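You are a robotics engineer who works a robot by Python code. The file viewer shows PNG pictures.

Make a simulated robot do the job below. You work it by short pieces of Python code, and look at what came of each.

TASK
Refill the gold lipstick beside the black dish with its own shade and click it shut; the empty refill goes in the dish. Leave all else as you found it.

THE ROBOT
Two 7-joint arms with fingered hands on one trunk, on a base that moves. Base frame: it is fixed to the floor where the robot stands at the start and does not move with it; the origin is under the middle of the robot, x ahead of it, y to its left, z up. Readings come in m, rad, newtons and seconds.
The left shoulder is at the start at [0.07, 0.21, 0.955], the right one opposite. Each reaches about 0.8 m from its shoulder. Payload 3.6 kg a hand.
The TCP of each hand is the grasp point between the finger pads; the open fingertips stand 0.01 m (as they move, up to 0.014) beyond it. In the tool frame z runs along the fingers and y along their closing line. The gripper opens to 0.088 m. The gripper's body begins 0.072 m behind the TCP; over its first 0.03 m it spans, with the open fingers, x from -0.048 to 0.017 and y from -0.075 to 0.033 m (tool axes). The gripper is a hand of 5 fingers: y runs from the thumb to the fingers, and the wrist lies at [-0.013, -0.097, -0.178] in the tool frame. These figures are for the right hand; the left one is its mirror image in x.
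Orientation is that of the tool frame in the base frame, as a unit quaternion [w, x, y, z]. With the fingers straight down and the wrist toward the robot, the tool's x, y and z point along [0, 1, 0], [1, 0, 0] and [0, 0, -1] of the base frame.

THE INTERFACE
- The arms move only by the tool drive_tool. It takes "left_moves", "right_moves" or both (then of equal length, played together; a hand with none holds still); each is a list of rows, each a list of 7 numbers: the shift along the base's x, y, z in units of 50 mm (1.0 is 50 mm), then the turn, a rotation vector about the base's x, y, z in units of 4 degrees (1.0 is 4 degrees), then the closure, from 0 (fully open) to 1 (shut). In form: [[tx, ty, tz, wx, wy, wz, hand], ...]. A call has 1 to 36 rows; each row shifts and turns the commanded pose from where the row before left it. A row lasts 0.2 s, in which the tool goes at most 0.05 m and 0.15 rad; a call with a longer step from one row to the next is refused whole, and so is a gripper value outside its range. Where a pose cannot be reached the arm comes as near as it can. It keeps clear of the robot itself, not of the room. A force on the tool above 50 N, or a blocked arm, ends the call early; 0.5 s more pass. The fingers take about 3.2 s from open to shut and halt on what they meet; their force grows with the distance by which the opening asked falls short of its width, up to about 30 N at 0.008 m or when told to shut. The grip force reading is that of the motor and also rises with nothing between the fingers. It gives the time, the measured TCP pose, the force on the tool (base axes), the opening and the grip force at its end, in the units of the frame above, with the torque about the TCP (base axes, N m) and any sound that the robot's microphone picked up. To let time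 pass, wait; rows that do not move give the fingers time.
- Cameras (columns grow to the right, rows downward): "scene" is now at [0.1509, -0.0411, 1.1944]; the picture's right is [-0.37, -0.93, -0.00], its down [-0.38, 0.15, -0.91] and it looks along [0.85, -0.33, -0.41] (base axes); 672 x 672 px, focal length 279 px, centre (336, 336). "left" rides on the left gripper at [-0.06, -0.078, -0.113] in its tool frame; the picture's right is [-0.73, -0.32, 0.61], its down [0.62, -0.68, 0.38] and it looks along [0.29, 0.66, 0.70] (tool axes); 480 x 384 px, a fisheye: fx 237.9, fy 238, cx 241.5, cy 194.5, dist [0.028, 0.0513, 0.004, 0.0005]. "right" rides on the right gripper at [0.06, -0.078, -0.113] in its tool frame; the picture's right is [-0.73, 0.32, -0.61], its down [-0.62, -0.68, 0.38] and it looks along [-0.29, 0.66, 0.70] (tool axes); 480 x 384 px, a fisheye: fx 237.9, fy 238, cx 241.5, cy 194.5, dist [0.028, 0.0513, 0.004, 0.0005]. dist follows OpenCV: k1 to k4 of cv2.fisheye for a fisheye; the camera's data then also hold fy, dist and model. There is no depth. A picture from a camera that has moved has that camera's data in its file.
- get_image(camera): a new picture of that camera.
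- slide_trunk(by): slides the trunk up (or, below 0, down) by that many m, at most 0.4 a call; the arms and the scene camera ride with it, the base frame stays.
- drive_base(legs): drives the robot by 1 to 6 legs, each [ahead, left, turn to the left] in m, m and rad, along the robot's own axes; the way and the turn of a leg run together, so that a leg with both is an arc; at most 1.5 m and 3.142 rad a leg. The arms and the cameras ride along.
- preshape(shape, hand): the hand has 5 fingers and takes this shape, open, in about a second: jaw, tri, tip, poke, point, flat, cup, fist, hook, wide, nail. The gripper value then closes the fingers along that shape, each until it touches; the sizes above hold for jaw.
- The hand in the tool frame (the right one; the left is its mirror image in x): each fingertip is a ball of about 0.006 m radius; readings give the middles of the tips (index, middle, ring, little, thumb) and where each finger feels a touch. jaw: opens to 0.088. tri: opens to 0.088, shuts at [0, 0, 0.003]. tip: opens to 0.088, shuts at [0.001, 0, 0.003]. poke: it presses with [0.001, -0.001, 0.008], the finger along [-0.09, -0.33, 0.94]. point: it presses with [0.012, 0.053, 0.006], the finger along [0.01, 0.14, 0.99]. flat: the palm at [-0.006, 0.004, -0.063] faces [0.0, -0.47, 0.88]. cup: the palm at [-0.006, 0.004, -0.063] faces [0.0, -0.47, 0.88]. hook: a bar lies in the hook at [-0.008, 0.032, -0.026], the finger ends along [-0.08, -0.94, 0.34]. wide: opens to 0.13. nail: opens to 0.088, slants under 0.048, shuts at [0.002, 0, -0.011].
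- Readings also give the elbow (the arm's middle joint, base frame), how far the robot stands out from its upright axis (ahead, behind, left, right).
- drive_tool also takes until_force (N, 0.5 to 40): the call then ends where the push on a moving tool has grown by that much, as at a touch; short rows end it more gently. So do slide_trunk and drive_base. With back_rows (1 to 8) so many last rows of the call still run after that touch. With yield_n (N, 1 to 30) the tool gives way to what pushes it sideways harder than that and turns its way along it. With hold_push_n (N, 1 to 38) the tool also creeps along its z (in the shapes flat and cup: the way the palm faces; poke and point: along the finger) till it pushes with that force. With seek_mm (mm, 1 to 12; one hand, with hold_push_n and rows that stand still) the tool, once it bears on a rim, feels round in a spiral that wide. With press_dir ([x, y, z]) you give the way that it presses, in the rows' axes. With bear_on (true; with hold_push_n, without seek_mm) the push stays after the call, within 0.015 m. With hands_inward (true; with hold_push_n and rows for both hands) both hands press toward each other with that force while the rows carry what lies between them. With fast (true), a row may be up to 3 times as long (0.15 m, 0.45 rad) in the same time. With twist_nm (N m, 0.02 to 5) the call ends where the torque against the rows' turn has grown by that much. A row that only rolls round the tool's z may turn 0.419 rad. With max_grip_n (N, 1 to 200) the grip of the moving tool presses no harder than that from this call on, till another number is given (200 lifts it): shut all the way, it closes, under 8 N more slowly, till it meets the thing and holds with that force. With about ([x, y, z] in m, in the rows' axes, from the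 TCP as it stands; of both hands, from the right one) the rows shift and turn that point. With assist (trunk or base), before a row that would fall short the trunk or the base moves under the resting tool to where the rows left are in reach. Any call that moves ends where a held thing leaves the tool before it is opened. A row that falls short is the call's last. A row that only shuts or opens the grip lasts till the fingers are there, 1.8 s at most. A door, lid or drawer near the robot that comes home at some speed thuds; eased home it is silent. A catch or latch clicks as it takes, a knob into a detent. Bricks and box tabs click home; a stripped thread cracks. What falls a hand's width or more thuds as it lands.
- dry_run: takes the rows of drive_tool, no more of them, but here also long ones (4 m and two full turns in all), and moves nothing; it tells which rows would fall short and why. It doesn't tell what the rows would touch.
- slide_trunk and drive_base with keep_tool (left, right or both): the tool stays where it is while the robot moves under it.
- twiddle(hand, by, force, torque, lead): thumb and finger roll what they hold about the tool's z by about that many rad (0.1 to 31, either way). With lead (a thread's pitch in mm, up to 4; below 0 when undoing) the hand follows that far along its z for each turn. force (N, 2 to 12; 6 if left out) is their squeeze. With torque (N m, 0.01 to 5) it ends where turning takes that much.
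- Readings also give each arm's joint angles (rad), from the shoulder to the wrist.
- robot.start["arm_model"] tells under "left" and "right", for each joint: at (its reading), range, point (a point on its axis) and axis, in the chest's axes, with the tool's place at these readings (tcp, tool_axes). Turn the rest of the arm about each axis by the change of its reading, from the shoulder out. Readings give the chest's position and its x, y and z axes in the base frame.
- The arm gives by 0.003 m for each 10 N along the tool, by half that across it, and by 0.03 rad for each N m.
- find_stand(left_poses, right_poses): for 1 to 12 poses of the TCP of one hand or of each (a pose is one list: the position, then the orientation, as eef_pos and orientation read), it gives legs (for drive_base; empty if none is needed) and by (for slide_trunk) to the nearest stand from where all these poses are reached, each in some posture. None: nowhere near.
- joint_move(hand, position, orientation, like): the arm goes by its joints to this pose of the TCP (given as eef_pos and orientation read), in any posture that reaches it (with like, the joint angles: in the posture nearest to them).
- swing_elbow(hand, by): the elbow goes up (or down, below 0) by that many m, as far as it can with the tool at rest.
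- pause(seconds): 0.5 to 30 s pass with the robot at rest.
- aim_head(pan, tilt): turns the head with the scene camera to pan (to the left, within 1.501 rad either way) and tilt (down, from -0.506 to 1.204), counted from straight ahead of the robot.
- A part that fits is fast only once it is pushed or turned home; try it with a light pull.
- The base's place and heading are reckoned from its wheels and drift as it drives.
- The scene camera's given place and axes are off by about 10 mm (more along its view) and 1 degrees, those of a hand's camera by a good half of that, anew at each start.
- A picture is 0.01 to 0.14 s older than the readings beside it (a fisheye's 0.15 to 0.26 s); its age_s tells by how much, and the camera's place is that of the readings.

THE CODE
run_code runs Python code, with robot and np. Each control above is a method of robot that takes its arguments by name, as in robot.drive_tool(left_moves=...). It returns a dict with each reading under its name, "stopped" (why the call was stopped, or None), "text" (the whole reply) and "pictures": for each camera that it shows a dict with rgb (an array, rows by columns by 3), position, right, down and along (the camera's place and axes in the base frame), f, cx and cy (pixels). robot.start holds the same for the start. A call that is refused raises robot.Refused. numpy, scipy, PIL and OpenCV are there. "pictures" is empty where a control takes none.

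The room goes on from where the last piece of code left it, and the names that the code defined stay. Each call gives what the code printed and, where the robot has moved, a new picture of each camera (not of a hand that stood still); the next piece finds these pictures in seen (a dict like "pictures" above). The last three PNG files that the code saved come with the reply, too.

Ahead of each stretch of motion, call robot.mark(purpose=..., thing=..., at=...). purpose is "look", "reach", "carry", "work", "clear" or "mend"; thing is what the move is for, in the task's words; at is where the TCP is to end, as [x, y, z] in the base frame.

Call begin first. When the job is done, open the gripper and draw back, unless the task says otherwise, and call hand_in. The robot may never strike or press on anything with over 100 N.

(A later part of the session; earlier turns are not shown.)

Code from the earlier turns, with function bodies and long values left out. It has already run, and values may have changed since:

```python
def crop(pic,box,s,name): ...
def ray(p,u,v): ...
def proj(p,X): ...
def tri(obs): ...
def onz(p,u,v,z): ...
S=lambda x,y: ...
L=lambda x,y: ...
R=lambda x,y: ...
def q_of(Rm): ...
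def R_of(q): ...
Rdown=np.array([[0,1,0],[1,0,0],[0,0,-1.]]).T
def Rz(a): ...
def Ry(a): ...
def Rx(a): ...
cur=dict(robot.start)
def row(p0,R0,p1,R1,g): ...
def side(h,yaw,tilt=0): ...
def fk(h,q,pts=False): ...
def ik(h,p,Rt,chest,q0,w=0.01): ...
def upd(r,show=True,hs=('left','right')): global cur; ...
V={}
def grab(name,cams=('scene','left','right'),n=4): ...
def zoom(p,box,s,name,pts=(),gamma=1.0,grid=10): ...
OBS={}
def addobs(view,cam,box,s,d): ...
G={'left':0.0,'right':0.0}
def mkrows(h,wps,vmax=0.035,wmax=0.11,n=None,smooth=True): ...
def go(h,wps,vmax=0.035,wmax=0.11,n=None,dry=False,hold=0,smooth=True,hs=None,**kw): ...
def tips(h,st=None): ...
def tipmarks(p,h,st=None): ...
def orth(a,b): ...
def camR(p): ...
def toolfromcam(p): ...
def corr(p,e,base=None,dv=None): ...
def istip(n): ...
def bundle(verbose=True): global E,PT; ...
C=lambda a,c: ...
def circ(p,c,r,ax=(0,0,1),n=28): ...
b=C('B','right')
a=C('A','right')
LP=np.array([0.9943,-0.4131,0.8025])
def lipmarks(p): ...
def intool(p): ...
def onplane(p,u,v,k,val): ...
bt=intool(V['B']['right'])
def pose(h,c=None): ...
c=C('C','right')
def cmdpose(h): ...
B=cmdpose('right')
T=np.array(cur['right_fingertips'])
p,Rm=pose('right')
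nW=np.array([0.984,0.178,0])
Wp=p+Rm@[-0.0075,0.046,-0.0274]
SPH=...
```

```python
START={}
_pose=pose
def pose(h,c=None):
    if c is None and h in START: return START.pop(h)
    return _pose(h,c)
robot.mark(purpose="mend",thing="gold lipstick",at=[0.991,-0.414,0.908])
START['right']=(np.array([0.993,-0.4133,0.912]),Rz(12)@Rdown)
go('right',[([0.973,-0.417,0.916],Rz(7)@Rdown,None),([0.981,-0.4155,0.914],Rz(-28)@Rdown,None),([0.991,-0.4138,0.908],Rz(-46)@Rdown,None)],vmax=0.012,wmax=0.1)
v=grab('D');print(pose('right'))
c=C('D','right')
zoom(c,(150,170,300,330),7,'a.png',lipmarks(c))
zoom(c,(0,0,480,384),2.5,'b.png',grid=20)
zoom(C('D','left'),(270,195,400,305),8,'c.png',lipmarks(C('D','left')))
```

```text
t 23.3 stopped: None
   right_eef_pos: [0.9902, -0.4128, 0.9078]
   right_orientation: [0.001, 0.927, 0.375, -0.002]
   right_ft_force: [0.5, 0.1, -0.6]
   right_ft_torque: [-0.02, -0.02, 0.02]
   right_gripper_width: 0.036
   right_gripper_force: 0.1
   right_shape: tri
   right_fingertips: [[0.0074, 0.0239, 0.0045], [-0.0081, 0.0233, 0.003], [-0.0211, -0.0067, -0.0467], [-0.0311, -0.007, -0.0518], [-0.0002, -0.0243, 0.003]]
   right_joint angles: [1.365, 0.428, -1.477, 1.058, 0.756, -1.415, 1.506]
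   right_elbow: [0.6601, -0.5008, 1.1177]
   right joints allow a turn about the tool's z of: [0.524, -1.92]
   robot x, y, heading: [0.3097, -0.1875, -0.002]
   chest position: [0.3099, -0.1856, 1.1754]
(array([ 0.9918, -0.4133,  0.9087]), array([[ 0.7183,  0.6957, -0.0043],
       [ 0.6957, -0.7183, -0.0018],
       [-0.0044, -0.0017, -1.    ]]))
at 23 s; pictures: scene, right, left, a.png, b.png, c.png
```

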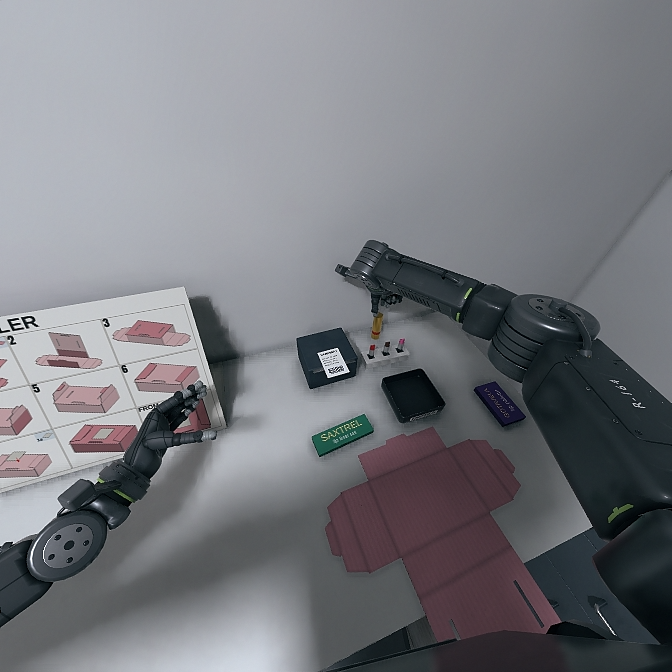

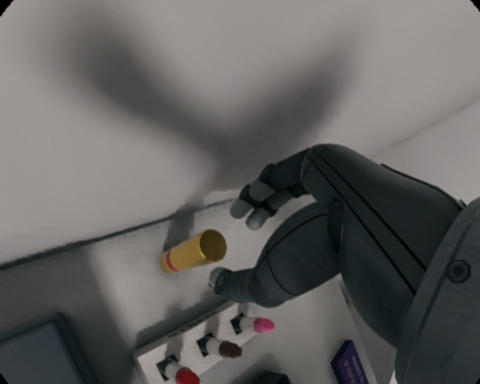

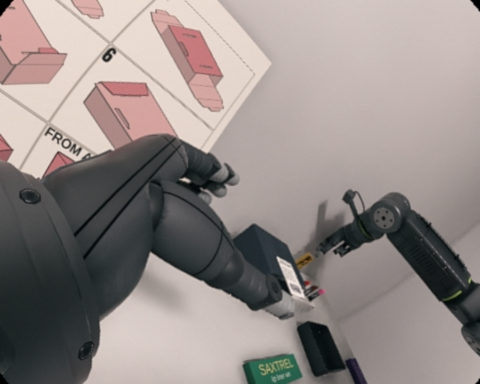

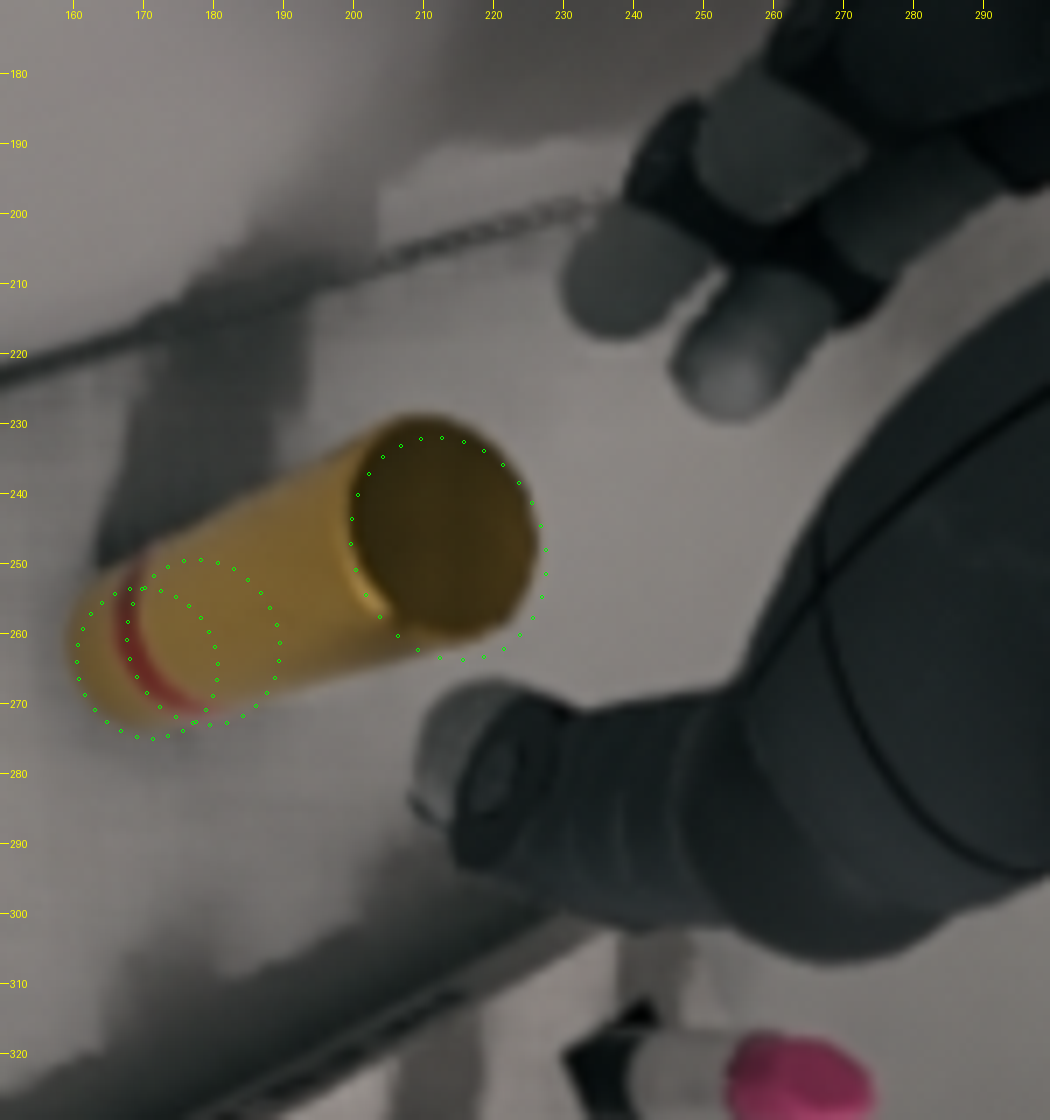

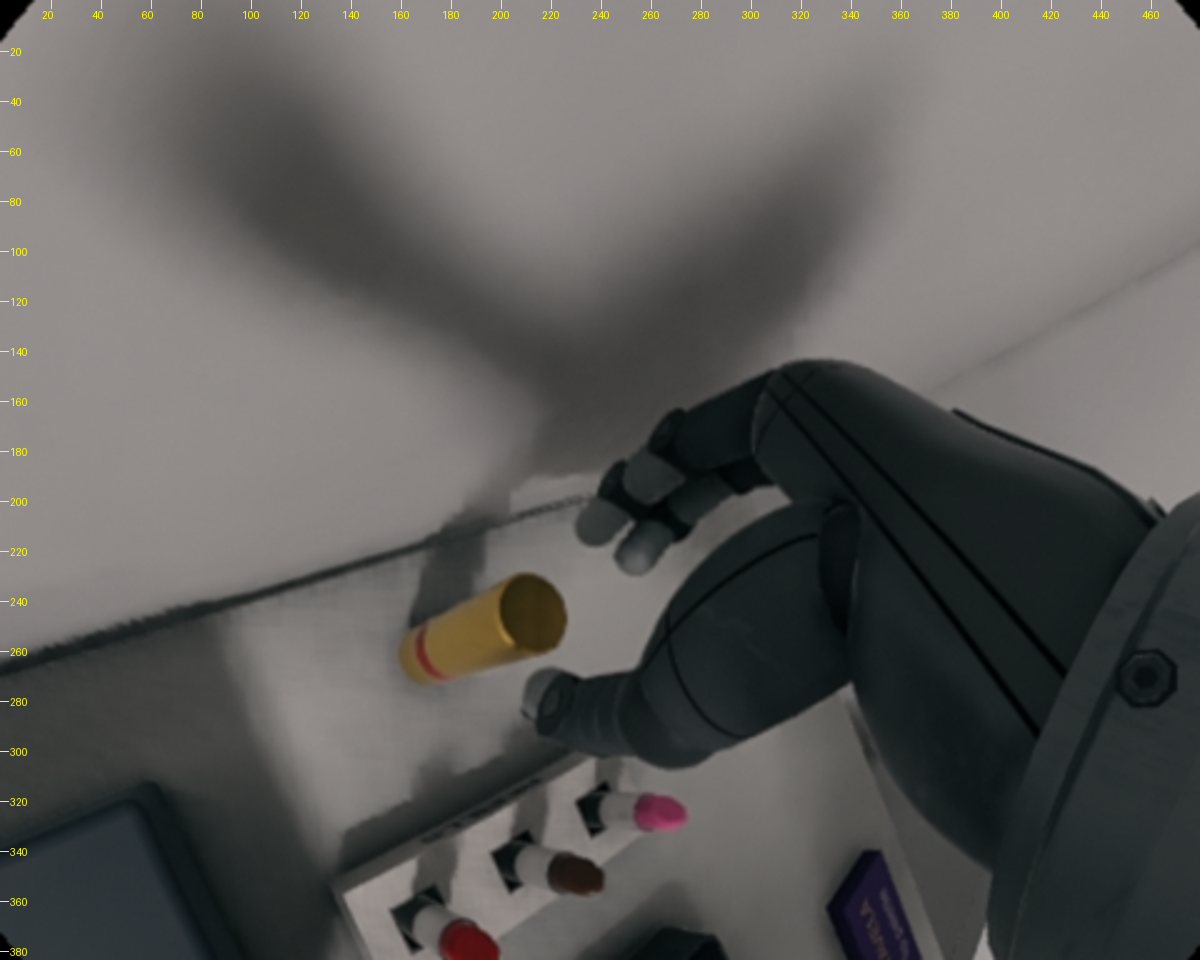

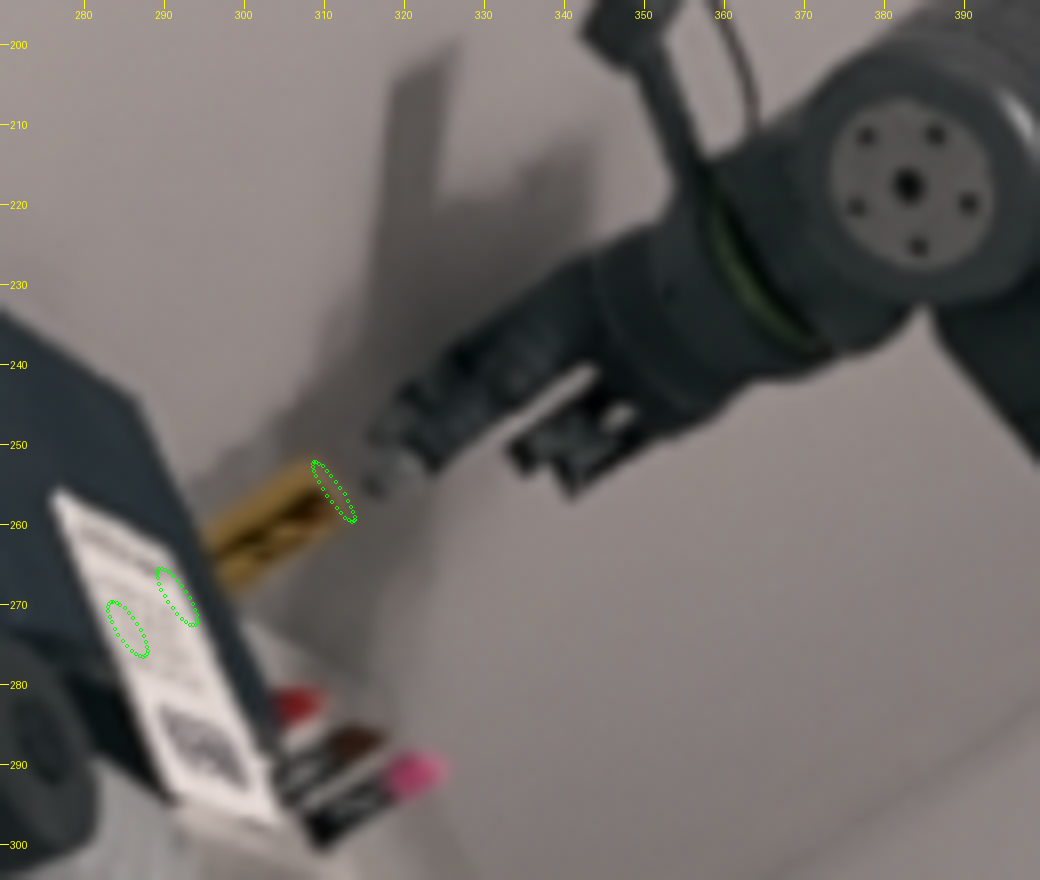

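```python
zoom(C('D','right'),(120,290,290,384),7,'a.png')
addobs('C','right',(150,170),7,dict(top=(438,523),bot=(149,655),R0=(614,288),R1=(705,438),R4=(488,748)))
addobs('C','right',(0,100),4,dict(box2=(370,228),rk1=(310,654),rk2=(168,820),h1a=(258,809),h1b=(330,867),h1c=(387,796),h2a=(428,937),h3a=(594,1043),h1d=(316,738),h2d=(478,867),h3d=(635,976)))
addobs('D','right',(150,170),7,dict(top=(442,526),bot=(140,652),R0=(615,288),R1=(725,368),R4=(488,748)))
addobs('D','left',(270,195),8,dict(top=(329,488)))
```

```text
at 23 s; pictures: a.png
```

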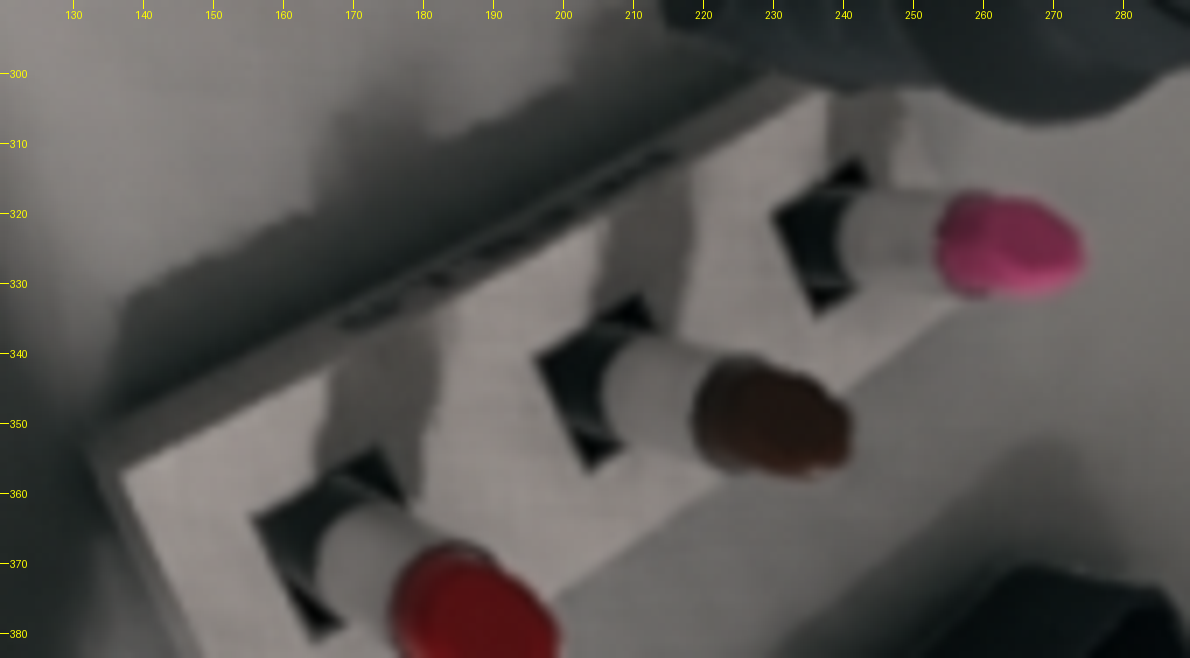

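```python
addobs('D','right',(120,290),7,dict(rk1=(119,474),h1d=(246,517),h1c=(377,445),h1a=(317,644),h2d=(531,360),h2c=(638,292),h2a=(590,474),h3d=(769,215),h3c=(858,156),h3a=(817,321)))
for k in (('A','right'),('B','right')):OBS[k].pop('rk4')
bundle()
p,Rm=pose('right');print('top in tool',Rm.T@(PT['top']-p),'bot',Rm.T@(PT['bot']-p))
dt=intool(V['D']['right']);zt=(Rm.T@(PT['top']-p))[2];X=onplane(dt,*OBS['D','right']['top'],2,zt);print(X,p+Rm@X)
```

```text
scene [ 0.0033 -0.0026  0.0127  0.0105  0.016  -0.005 ] sd [0.0029 0.0024 0.0016 0.0034 0.004  0.0026]
left [-0.0053  0.0032  0.     -0.0071  0.0066  0.0014] sd [0.0009 0.0008 0.0012 0.002  0.0025 0.0025]
right [ 0.0039 -0.0026  0.0052 -0.0048 -0.0052 -0.0012] sd [0.0004 0.0004 0.0009 0.0014 0.002  0.0016]
base [-0.0067  0.0052 -0.0045] cost 61.43828232689535 330
lab1 [ 0.8951 -0.2375  0.875 ] [0.0007 0.0006 0.0008]
lab2 [ 0.9043 -0.2881  0.8755] [0.0007 0.0006 0.0008]
lab3 [ 0.8297 -0.3028  0.8736] [0.0008 0.0007 0.0008]
lab4 [ 0.8197 -0.2518  0.8731] [0.001  0.0008 0.001 ]
box1 [ 0.9522 -0.1932  0.8729] [0.0008 0.0006 0.0009]
box2 [ 0.9741 -0.3085  0.8733] [0.0007 0.0005 0.0009]
boxb3 [ 0.869  -0.3287  0.8016] [0.0007 0.0006 0.0011]
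boxb4 [ 0.8483 -0.2133  0.8001] [0.001  0.0008 0.0012]
top [ 0.9964 -0.4133  0.8828] [0.0006 0.0005 0.0008]
bot [ 0.9962 -0.4134  0.8021] [0.0006 0.0005 0.0011]
g2 [ 0.7571 -0.3238  0.813 ] [0.0011 0.0013 0.0015]
rk1 [ 0.928  -0.3549  0.8221] [0.0006 0.0005 0.0009]
rk2 [ 0.8877 -0.3602  0.8221] [0.0006 0.0005 0.0011]
rk3 [ 0.9031 -0.479   0.8217] [0.0008 0.0006 0.0013]
h1a [ 0.9007 -0.37    0.822 ] [0.0006 0.0005 0.0009]
h1b [ 0.9028 -0.3866  0.8235] [0.0006 0.0005 0.0012]
h1c [ 0.9201 -0.3846  0.823 ] [0.0006 0.0005 0.0009]
h2a [ 0.9055 -0.4092  0.8231] [0.0006 0.0005 0.0009]
h2b [ 0.9079 -0.4256  0.8234] [0.0009 0.0006 0.0016]
h3a [ 0.9103 -0.4484  0.8237] [0.0006 0.0005 0.0009]
h3b [ 0.9123 -0.4652  0.8245] [0.0009 0.0006 0.0015]
strip [ 0.8587 -0.3217  0.8715] [0.0007 0.0008 0.0013]
h1d [ 0.9178 -0.3675  0.8208] [0.0006 0.0005 0.0013]
h2d [ 0.922  -0.4074  0.8217] [0.0006 0.0006 0.0013]
h3d [ 0.9263 -0.4471  0.822 ] [0.0006 0.0008 0.0014]
  res A scene L0 [0.6229 1.2503]
  res A right R1 [-0.664 -1.295]
  res A left L4 [-0.9552 -0.8329]
  res B right R4 [0.4061 1.4201]
  res B right rk2 [ 0.578  -0.8272]
  res C right R0 [-0.6643 -0.9224]
  res C right R4 [-0.158   2.2592]
  res D right R0 [-0.8034 -0.894 ]
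  res D right R1 [1.1055 1.223 ]
  res D right R4 [-0.147   2.2886]
top in tool [0.0034 0.0033 0.0259] bot [0.0035 0.0033 0.1066]
[0.0034 0.0036 0.0259] [ 0.9966 -0.4135  0.8828]
at 23 s; pictures: none, as the robot has not moved
```

```python
LP=np.array([0.9963,-0.4134,0.802]);TZ=0.802
robot.mark(purpose="reach",thing="gold lipstick",at=[0.996,-0.4134,0.868])
go('right',[([0.9958,-0.4135,0.894],Rz(-46)@Rdown,None),([0.9958,-0.4135,0.868],None,None)],vmax=0.006,until_force=4)
v=grab('E');print(pose('right'))
c=C('E','right')
def lipmarks(p):return circ(p,LP,.011)+circ(p,LP+[0,0,.081],.0113)+circ(p,LP+[0,0,.02],.0113)
zoom(c,(150,170,300,330),7,'a.png',lipmarks(c))
```

```text
t 25.6 stopped: None
   right_eef_pos: [0.9959, -0.4135, 0.8664]
   right_orientation: [0.003, 0.927, 0.375, 0.001]
   right_ft_force: [-0.2, 0.6, -0.4]
   right_ft_torque: [-0.02, -0.01, 0.01]
   right_gripper_width: 0.036
   right_gripper_force: 0.1
   right_shape: tri
   right_fingertips: [[0.0074, 0.0239, 0.0045], [-0.0081, 0.0233, 0.003], [-0.0211, -0.0067, -0.0467], [-0.0311, -0.007, -0.0518], [-0.0002, -0.0243, 0.003]]
   right_joint angles: [1.36, 0.386, -1.625, 0.962, 0.813, -1.285, 1.566]
   right_elbow: [0.6647, -0.4875, 1.1123]
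   right joints allow a turn about the tool's z of: [0.349, -1.745]
   robot x, y, heading: [0.3097, -0.1875, -0.002]
   chest position: [0.3101, -0.184, 1.1757]
(array([ 0.9959, -0.4142,  0.8691]), array([[ 0.7177,  0.6963,  0.0029],
       [ 0.6964, -0.7177, -0.0035],
       [-0.0004,  0.0045, -1.    ]]))
at 26 s; pictures: scene, right, a.png
```

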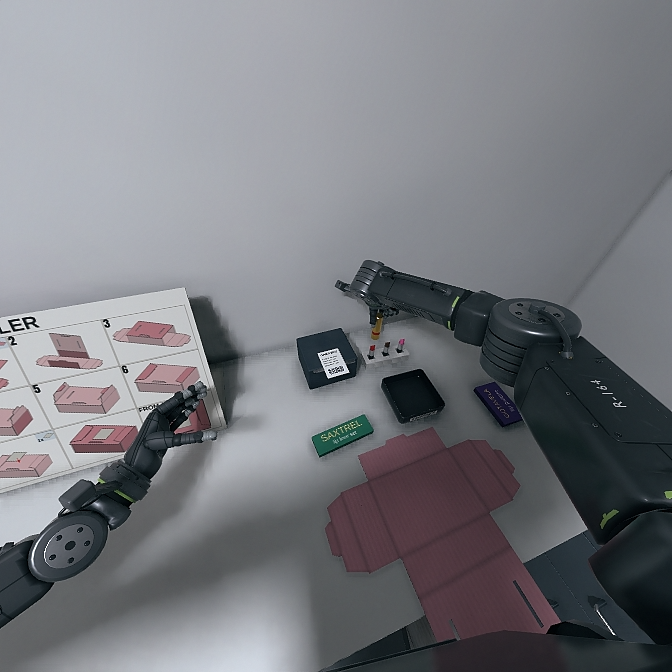

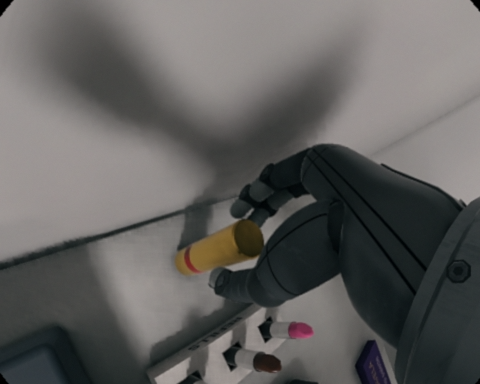

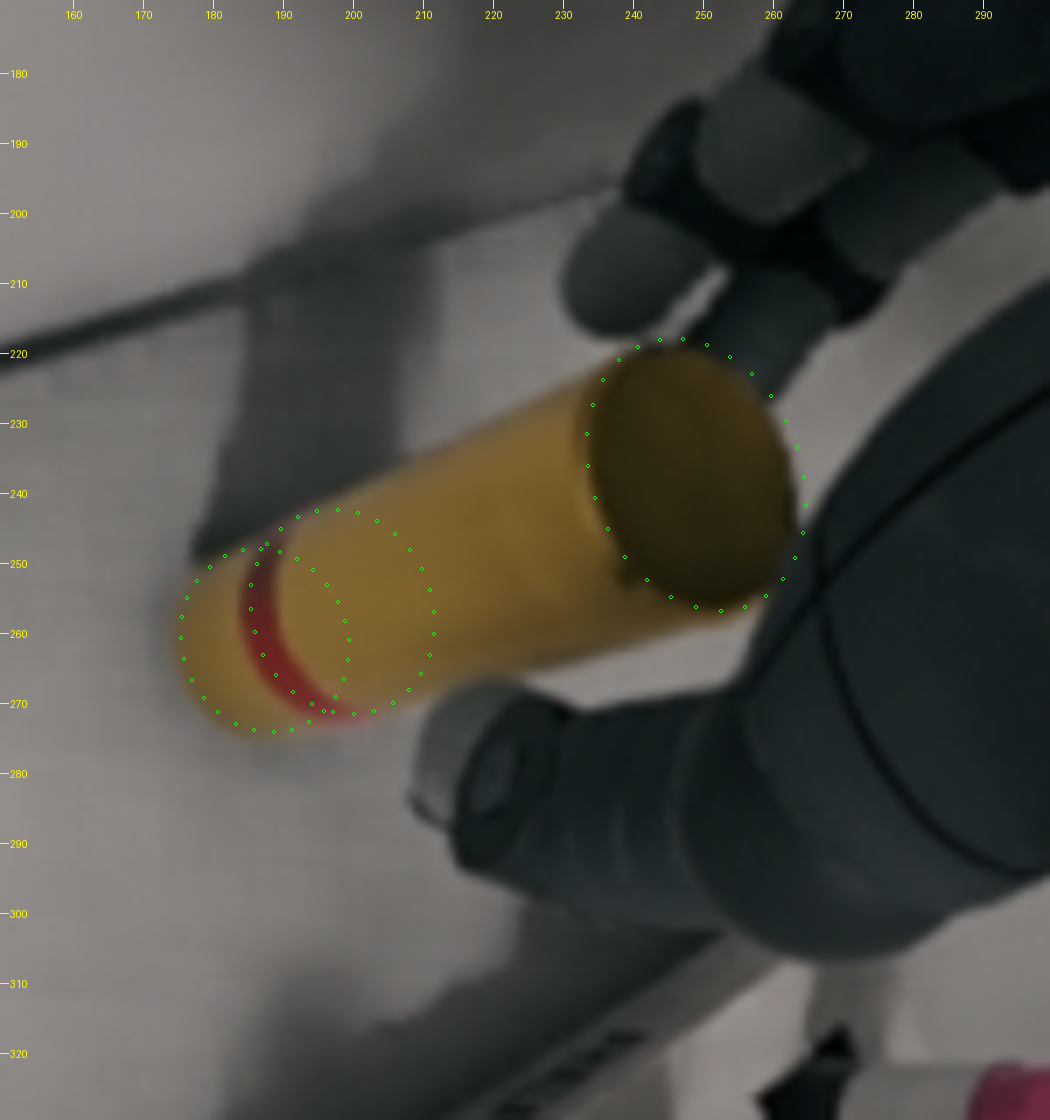

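```python
def grip(h,g,n=1,**kw):
    r=robot.drive_tool(**{h+'_moves':[[0,0,0,0,0,0,g]]*n},**kw);G[h]=g;return upd(r,hs=(h,))
grip('right',1.0,n=2,max_grip_n=15)
v=grab('F');print(pose('right'))
c=C('F','right')
zoom(c,(150,170,300,330),7,'a.png',lipmarks(c),gamma=.8)
```

```text
t 27.6 stopped: None
   right_eef_pos: [0.996, -0.4128, 0.8663]
   right_orientation: [0.003, 0.927, 0.375, 0.001]
   right_ft_force: [-0.7, 0.2, 1.3]
   right_mean force: [0.11, 0.1, 0.29]
   right_ft_torque: [-0.03, -0.01, 0.04]
   right_gripper_width: 0.0167
   right_gripper_force: 12.3
   right_shape: tri
   right_fingertips: [[0.0066, 0.0131, 0.0026], [-0.0072, 0.0119, 0.0025], [-0.0207, -0.0059, -0.052], [-0.0291, -0.0071, -0.056], [0.0006, -0.0167, 0.002]]
   right_touch: [[0.0055, 0.0106, 0.0032], [-0.0036, 0.0091, 0.0029], -, -, [0.0003, -0.0125, 0.0016]]
   right_joint angles: [1.358, 0.384, -1.625, 0.958, 0.812, -1.283, 1.566]
   right_elbow: [0.6639, -0.4865, 1.1129]
   right joints allow a turn about the tool's z of: [0.349, -1.745]
   robot x, y, heading: [0.3097, -0.1875, -0.002]
   chest position: [0.31, -0.184, 1.1757]
(array([ 0.9958, -0.4139,  0.8682]), array([[ 0.7186,  0.6954,  0.0034],
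       [ 0.6954, -0.7186, -0.003 ],
       [ 0.0003,  0.0045, -1.    ]]))
at 28 s; pictures: scene, right, a.png
```

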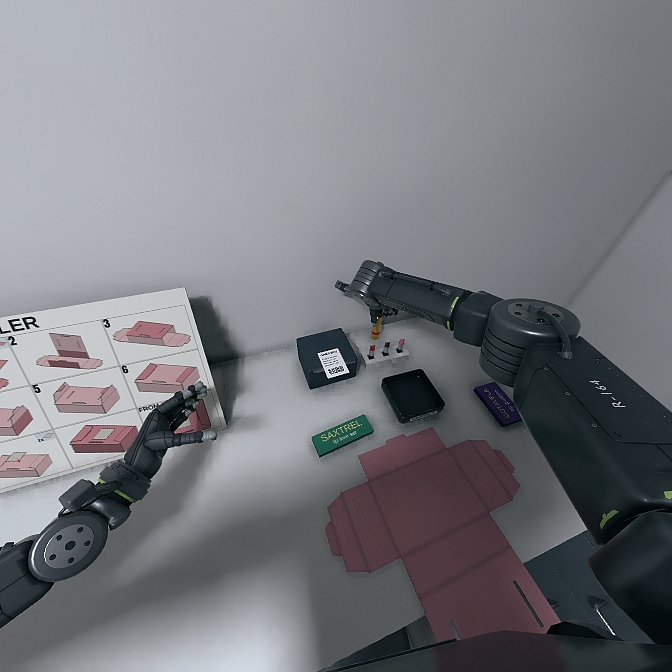

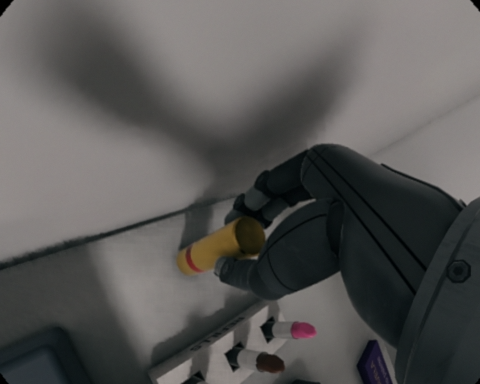

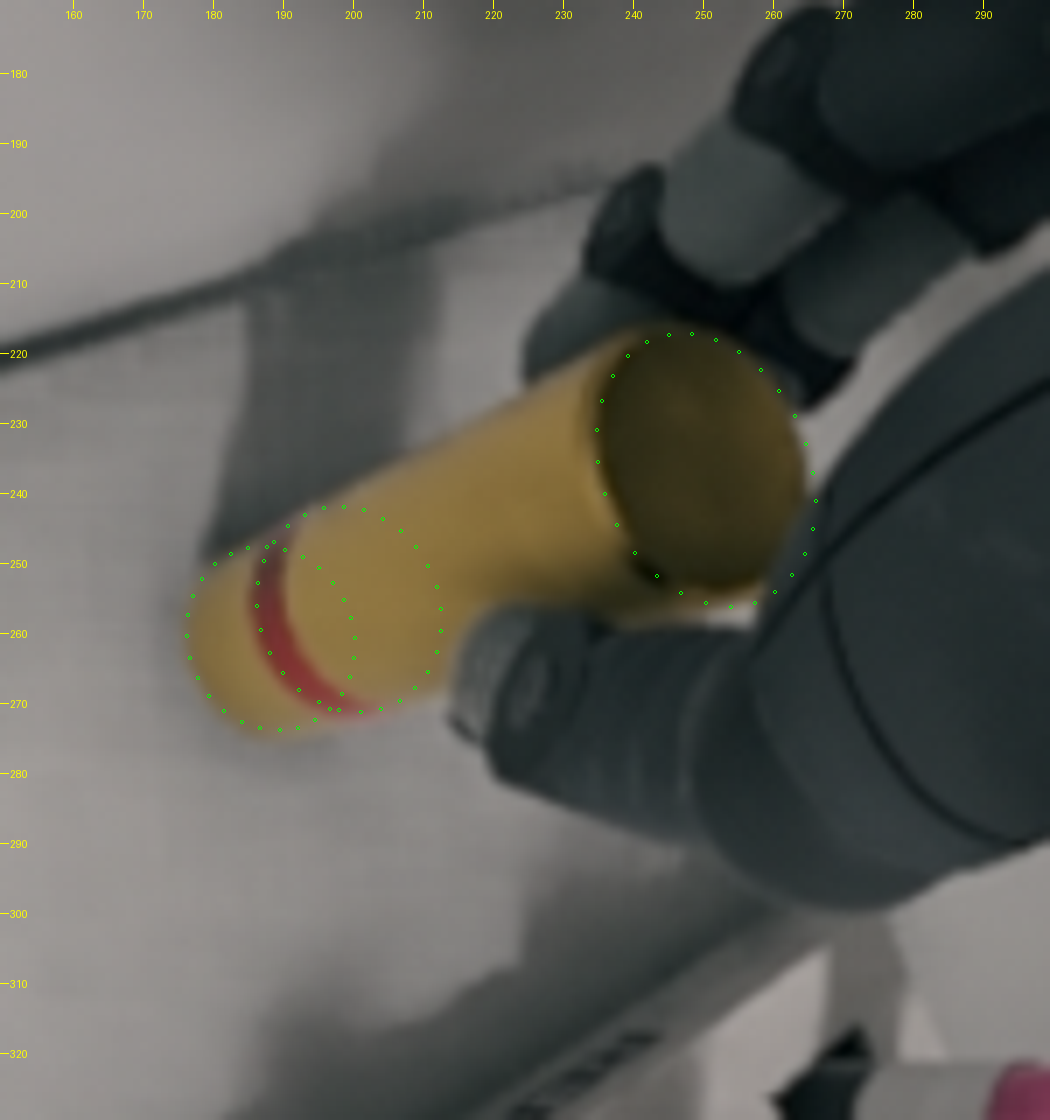

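```python
GR0=pose('right')
def go2(wl,wr,vmax=0.035,wmax=0.11,dry=False,**kw):
    n=max(len(mkrows('left',wl,vmax,wmax)),len(mkrows('right',wr,vmax,wmax)))
    a=mkrows('left',wl,vmax,wmax,n);b=mkrows('right',wr,vmax,wmax,n)
    if dry: t=robot.dry_run(left_moves=a,right_moves=b)['text'];print(n,t);return t
    r=robot.drive_tool(left_moves=a,right_moves=b,**kw);G['left']=a[-1][6];G['right']=b[-1][6]
    return upd(r)
HXY=np.array([0.735,-0.085]);RH=Rz(45)@Rdown;RL=side('left',-70)
robot.mark(purpose="carry",thing="gold lipstick",at=[0.735,-0.085,0.966])
go('right',[([0.9945,-0.414,0.885],Rz(-46)@Rdown,None),([0.985,-0.414,0.915],Rz(-42)@Rdown,None)],vmax=0.012)
v=grab('G',n=2);c=C('G','right')
zoom(c,(150,170,300,330),6,'a.png',gamma=.8)
WL=[([0.72,-0.043,0.914],RL,0.45)]
WR=[([0.968,-0.41,0.975],Rz(-25)@Rdown,None),([0.86,-0.31,0.985],Rz(10)@Rdown,None),([0.755,-0.14,0.968],Rz(42)@Rdown,None),([0.735,-0.085,0.966],RH,None)]
go2(WL,WR,vmax=0.028,dry=True)
```

```text
t 29.6 stopped: None
   right_eef_pos: [0.9843, -0.4129, 0.9126]
   right_orientation: [0.0, 0.914, 0.405, -0.001]
   right_ft_force: [0.0, 0.4, -1.1]
   right_ft_torque: [0.02, 0.04, -0.01]
   right_gripper_width: 0.0141
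   right_gripper_force: 15.4
   right_shape: tri
   right_fingertips: [[0.0077, 0.0146, 0.0041], [-0.0077, 0.01, 0.0021], [-0.021, -0.0042, -0.0541], [-0.0313, -0.0045, -0.0596], [-0.0001, -0.0151, 0.002]]
   right_touch: [[0.0069, 0.0101, 0.003], [-0.0043, 0.007, 0.0039], -, -, [0.0011, -0.0116, 0.0025]]
   right_joint angles: [1.545, 0.471, -1.806, 1.154, 0.983, -1.285, 1.588]
   right_elbow: [0.6595, -0.5105, 1.1591]
   right joints allow a turn about the tool's z of: [0.698, -1.92]
   robot x, y, heading: [0.3097, -0.1875, -0.002]
   chest position: [0.3089, -0.1858, 1.1723]
20 every row is in reach
left fingertips at the last pose, as now bent (base frame): [[0.767, -0.03, 0.92], [0.768, -0.031, 0.906], [0.767, -0.028, 0.892], [0.76, -0.013, 0.879], [0.673, -0.063, 0.915]]
right fingertips at the last pose, as now bent (base frame): [[0.739, -0.07, 0.961], [0.748, -0.084, 0.963], [0.747, -0.103, 1.02], [0.753, -0.111, 1.024], [0.724, -0.096, 0.963]]
at 30 s; pictures: scene, right, a.png
```

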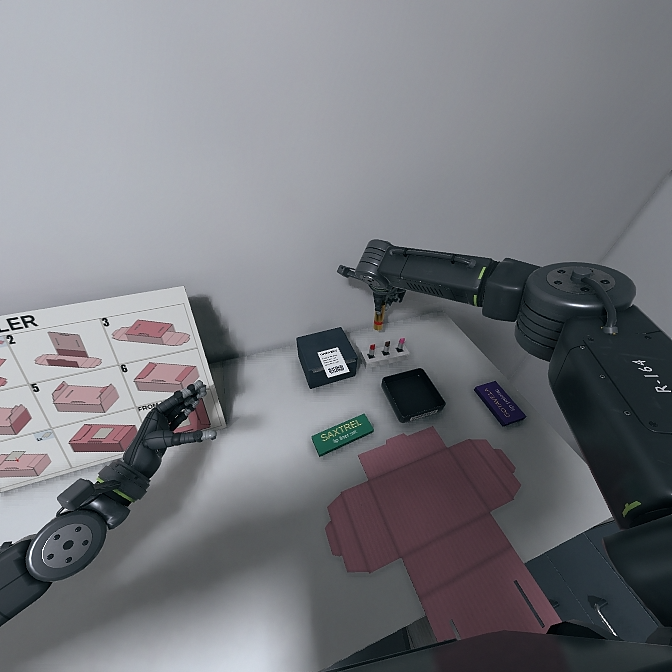

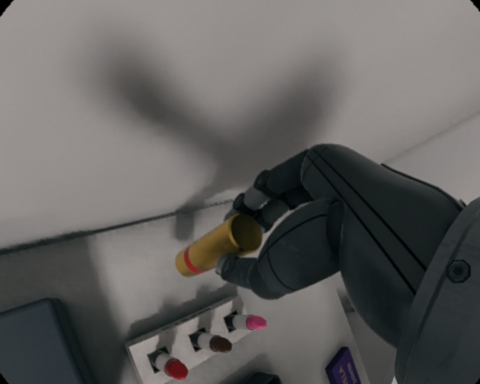

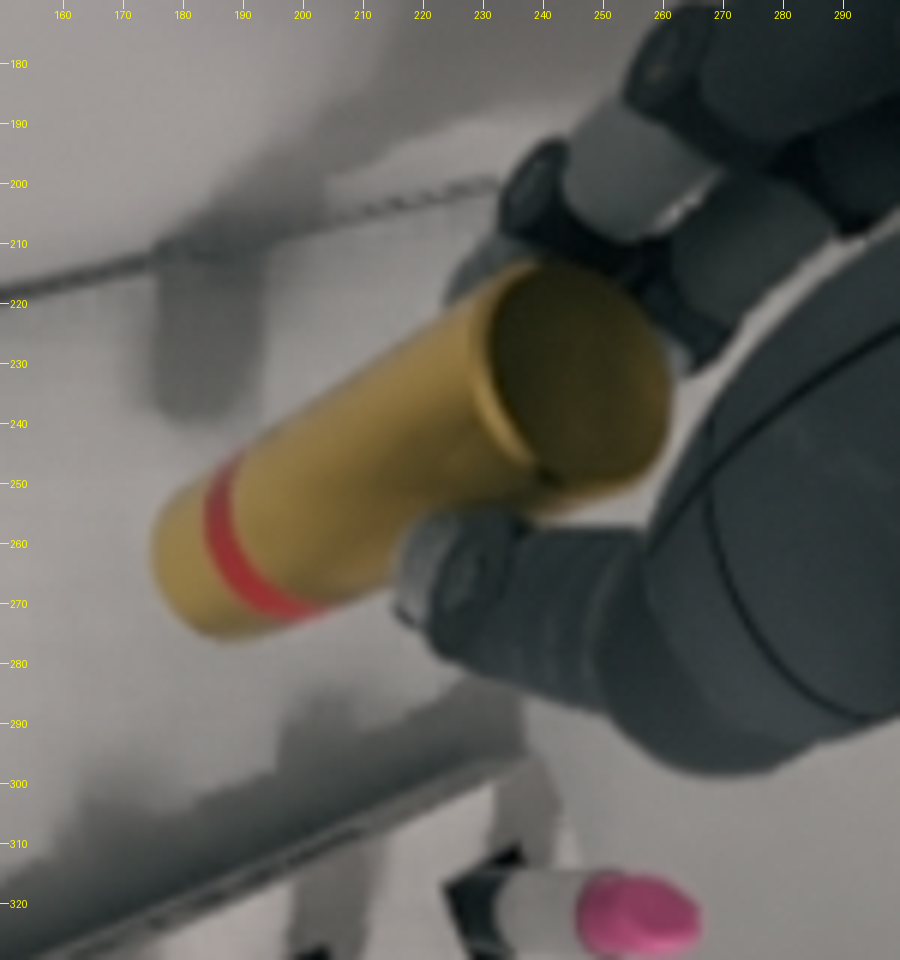

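```python
robot.mark(purpose="reach",thing="gold lipstick's case",at=[0.72,-0.043,0.914])
upd(robot.preshape(shape='tri',hand='left'))
v=grab('G2',n=2);c=C('G2','right')
zoom(c,(150,170,300,330),6,'a.png',gamma=.8)
```

```text
t 30.6 stopped: None
   left_eef_pos: [0.7277, -0.0367, 0.9598]
   left_orientation: [0.577, 0.406, 0.579, -0.409]
   left_ft_force: [0.3, -0.2, 0.2]
   left_ft_torque: [0.02, -0.01, 0.01]
   left_gripper_width: 0.0865
   left_gripper_force: 0.0
   left_shape: tri
   left_fingertips: [[-0.0069, 0.0489, 0.002], [0.0071, 0.0495, 0.0033], [0.0209, -0.0062, -0.0434], [0.0305, -0.0071, -0.0454], [0.0001, -0.0504, 0.0008]]
   left_joint angles: [-0.164, 1.162, -0.56, 2.262, 1.693, 0.374, 0.689]
   left_elbow: [0.3804, 0.2975, 1.035]
   right_eef_pos: [0.9843, -0.413, 0.9127]
   right_orientation: [-0.001, 0.915, 0.404, -0.001]
   right_ft_force: [-0.6, 0.2, -0.6]
   right_ft_torque: [-0.01, -0.01, 0.01]
   right_gripper_width: 0.0146
   right_gripper_force: 14.5
   right_shape: tri
   right_fingertips: [[0.007, 0.014, 0.0044], [-0.0079, 0.0085, 0.0028], [-0.021, -0.0042, -0.0541], [-0.0313, -0.0045, -0.0596], [0.0015, -0.015, 0.0019]]
   right_touch: [[0.0054, 0.011, 0.003], [-0.0046, 0.0068, 0.005], -, -, [0.0029, -0.0128, 0.002]]
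   right_joint angles: [1.545, 0.471, -1.806, 1.154, 0.983, -1.285, 1.587]
   right_elbow: [0.6595, -0.5105, 1.1591]
   robot x, y, heading: [0.3097, -0.1875, -0.002]
   chest position: [0.3089, -0.1859, 1.1723]
at 31 s; pictures: scene, a.png
```

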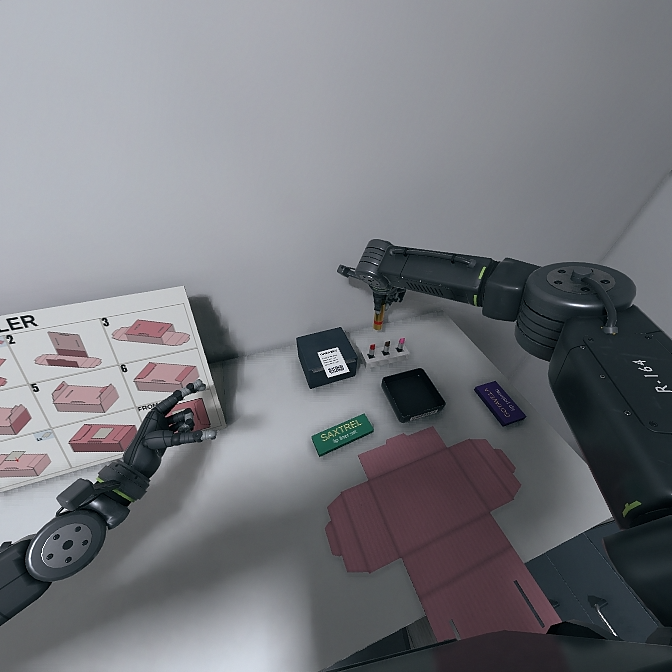

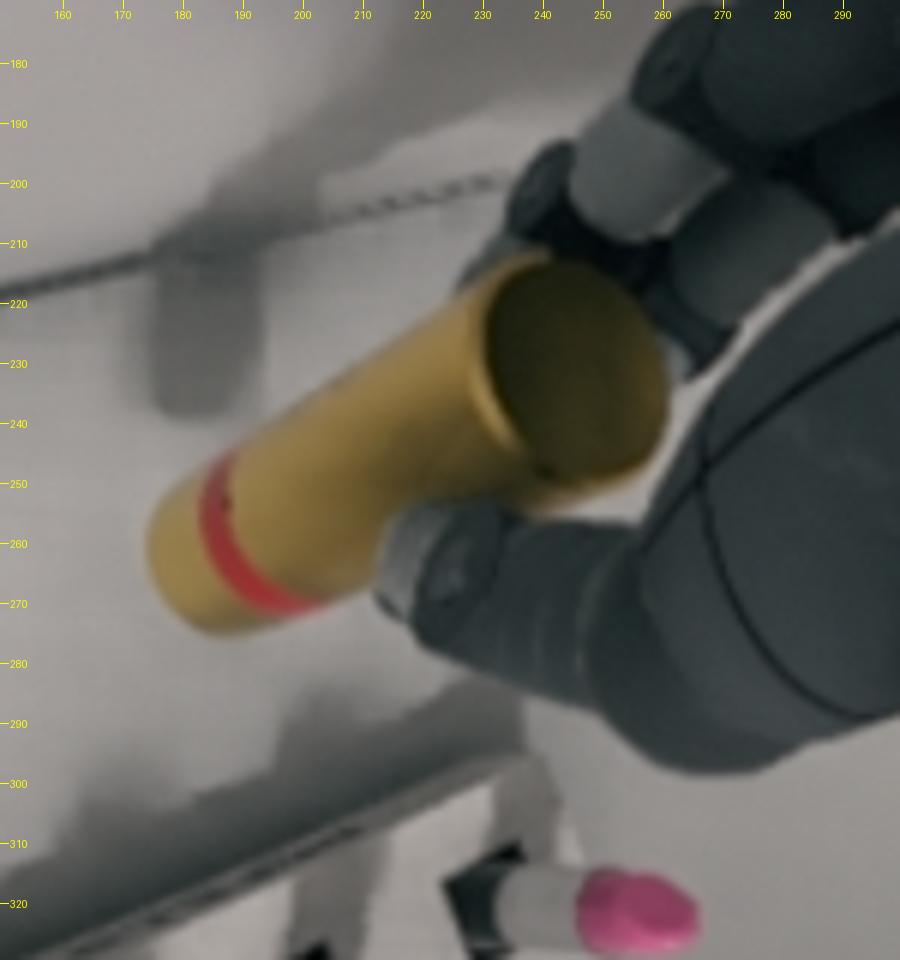

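```python
upd(robot.pause(seconds=2),hs=('right',))
v=grab('G3',n=2);c=C('G3','right')
zoom(c,(150,170,300,330),6,'a.png',gamma=.8)
```

```text
t 32.5 stopped: None
   right_eef_pos: [0.9843, -0.413, 0.9127]
   right_orientation: [-0.001, 0.915, 0.404, -0.001]
   right_ft_force: [-0.2, -0.3, -1.0]
   right_mean force: [-0.1, -0.07, -0.75]
   right_ft_torque: [0.0, 0.0, -0.03]
   right_gripper_width: 0.0139
   right_gripper_force: 15.4
   right_shape: tri
   right_fingertips: [[0.0073, 0.0138, 0.0029], [-0.0079, 0.0085, 0.0028], [-0.021, -0.0042, -0.0541], [-0.0313, -0.0045, -0.0596], [0.0, -0.0161, 0.0031]]
   right_touch: [[0.0061, 0.0108, 0.0028], [-0.0056, 0.0076, 0.0049], -, -, [0.0004, -0.0124, 0.0028]]
   right_joint angles: [1.545, 0.471, -1.806, 1.154, 0.983, -1.285, 1.587]
   right_elbow: [0.6595, -0.5105, 1.1591]
   robot x, y, heading: [0.3097, -0.1875, -0.002]
   chest position: [0.3089, -0.1859, 1.1723]
at 33 s; pictures: scene, a.png
```

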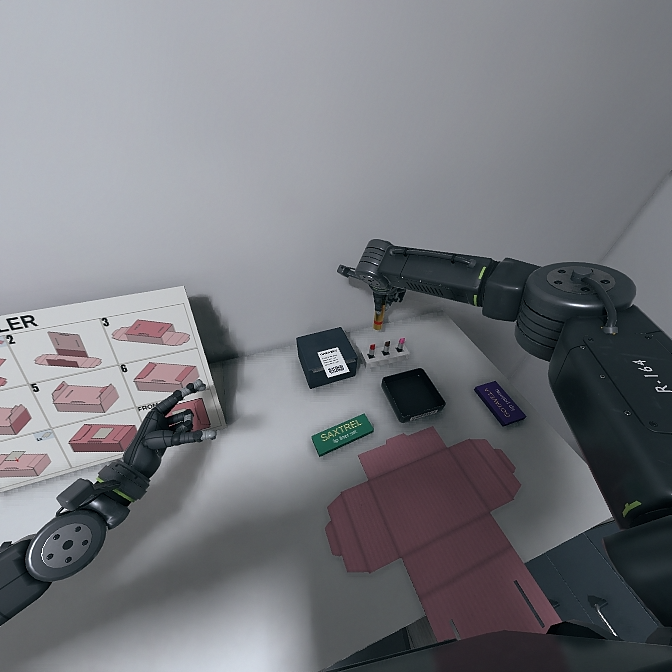

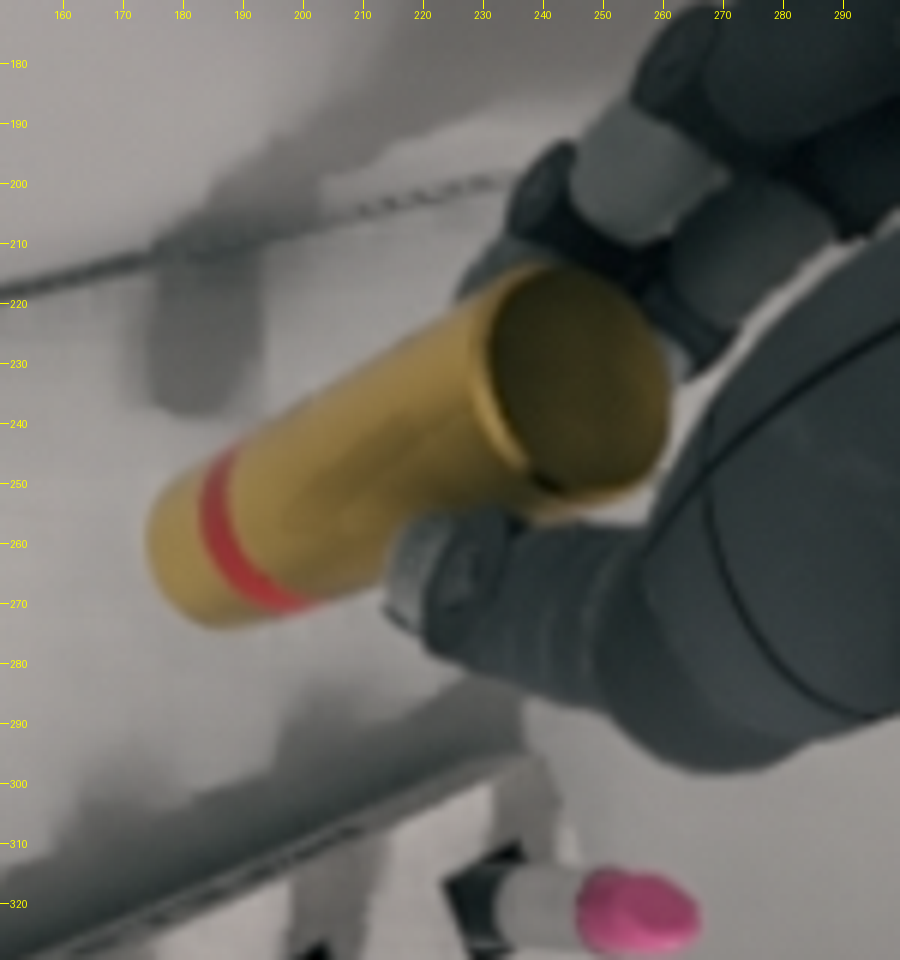

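```python
robot.mark(purpose="carry",thing="gold lipstick",at=[0.735,-0.085,0.966])
go2(WL,WR,vmax=0.028)
v=grab('H');print(pose('right'),pose('left'))
zoom(C('H','right'),(100,150,300,330),5,'a.png',gamma=.8)
zoom(C('H','left'),(180,120,400,320),5,'b.png',gamma=.8)
zoom(C('H','scene'),(170,350,300,470),8,'c.png',gamma=.8)
```

```text
t 37.7 stopped: None
   left_eef_pos: [0.7199, -0.045, 0.9138]
   left_orientation: [0.578, 0.406, 0.58, -0.406]
   left_ft_force: [-0.5, -0.5, 0.8]
   left_ft_torque: [-0.01, 0.02, 0.02]
   left_gripper_width: 0.0489
   left_gripper_force: 0.0
   left_shape: tri
   left_fingertips: [[-0.0066, 0.0298, 0.0025], [0.0077, 0.0296, 0.0026], [0.0208, -0.0056, -0.0462], [0.0305, -0.0064, -0.0519], [-0.0002, -0.0306, 0.0031]]
   left_joint angles: [-0.164, 1.056, -0.653, 2.138, 1.44, 0.4, 0.824]
   left_elbow: [0.3734, 0.2811, 1.006]
   right_eef_pos: [0.7335, -0.0852, 0.9648]
   right_orientation: [-0.001, 0.381, 0.925, -0.002]
   right_ft_force: [0.4, -0.3, -0.4]
   right_ft_torque: [0.0, 0.0, 0.0]
   right_gripper_width: 0.0138
   right_gripper_force: 14.9
   right_shape: tri
   right_fingertips: [[0.0077, 0.0129, 0.004], [-0.0079, 0.0085, 0.0028], [-0.021, -0.0042, -0.0541], [-0.0313, -0.0045, -0.0596], [0.0, -0.0161, 0.0031]]
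   right_touch: [[0.0059, 0.0091, 0.0038], [-0.0055, 0.0066, 0.0046], -, -, [0.0009, -0.0123, 0.0028]]
   right_joint angles: [1.62, 0.274, -1.726, 1.97, 0.99, -1.063, 1.093]
   right_elbow: [0.678, -0.4505, 1.1898]
   left joints allow a turn about the tool's z of: [1.92, -0.698]
   right joints allow a turn about the tool's z of: [1.571, -1.92]
   robot x, y, heading: [0.3097, -0.1875, -0.002]
   chest position: [0.3079, -0.185, 1.1766]
(array([ 0.7349, -0.0848,  0.9663]), array([[-0.71  ,  0.7042, -0.0025],
       [ 0.7042,  0.71  , -0.0042],
       [-0.0011, -0.0048, -1.    ]])) (array([ 0.7196, -0.0454,  0.9141]), array([[-0.0023,  0.9398,  0.3418],
       [ 0.0014,  0.3418, -0.9398],
       [-1.    , -0.0017, -0.002 ]]))
at 38 s; pictures: scene, right, left, a.png, b.png, c.png
```

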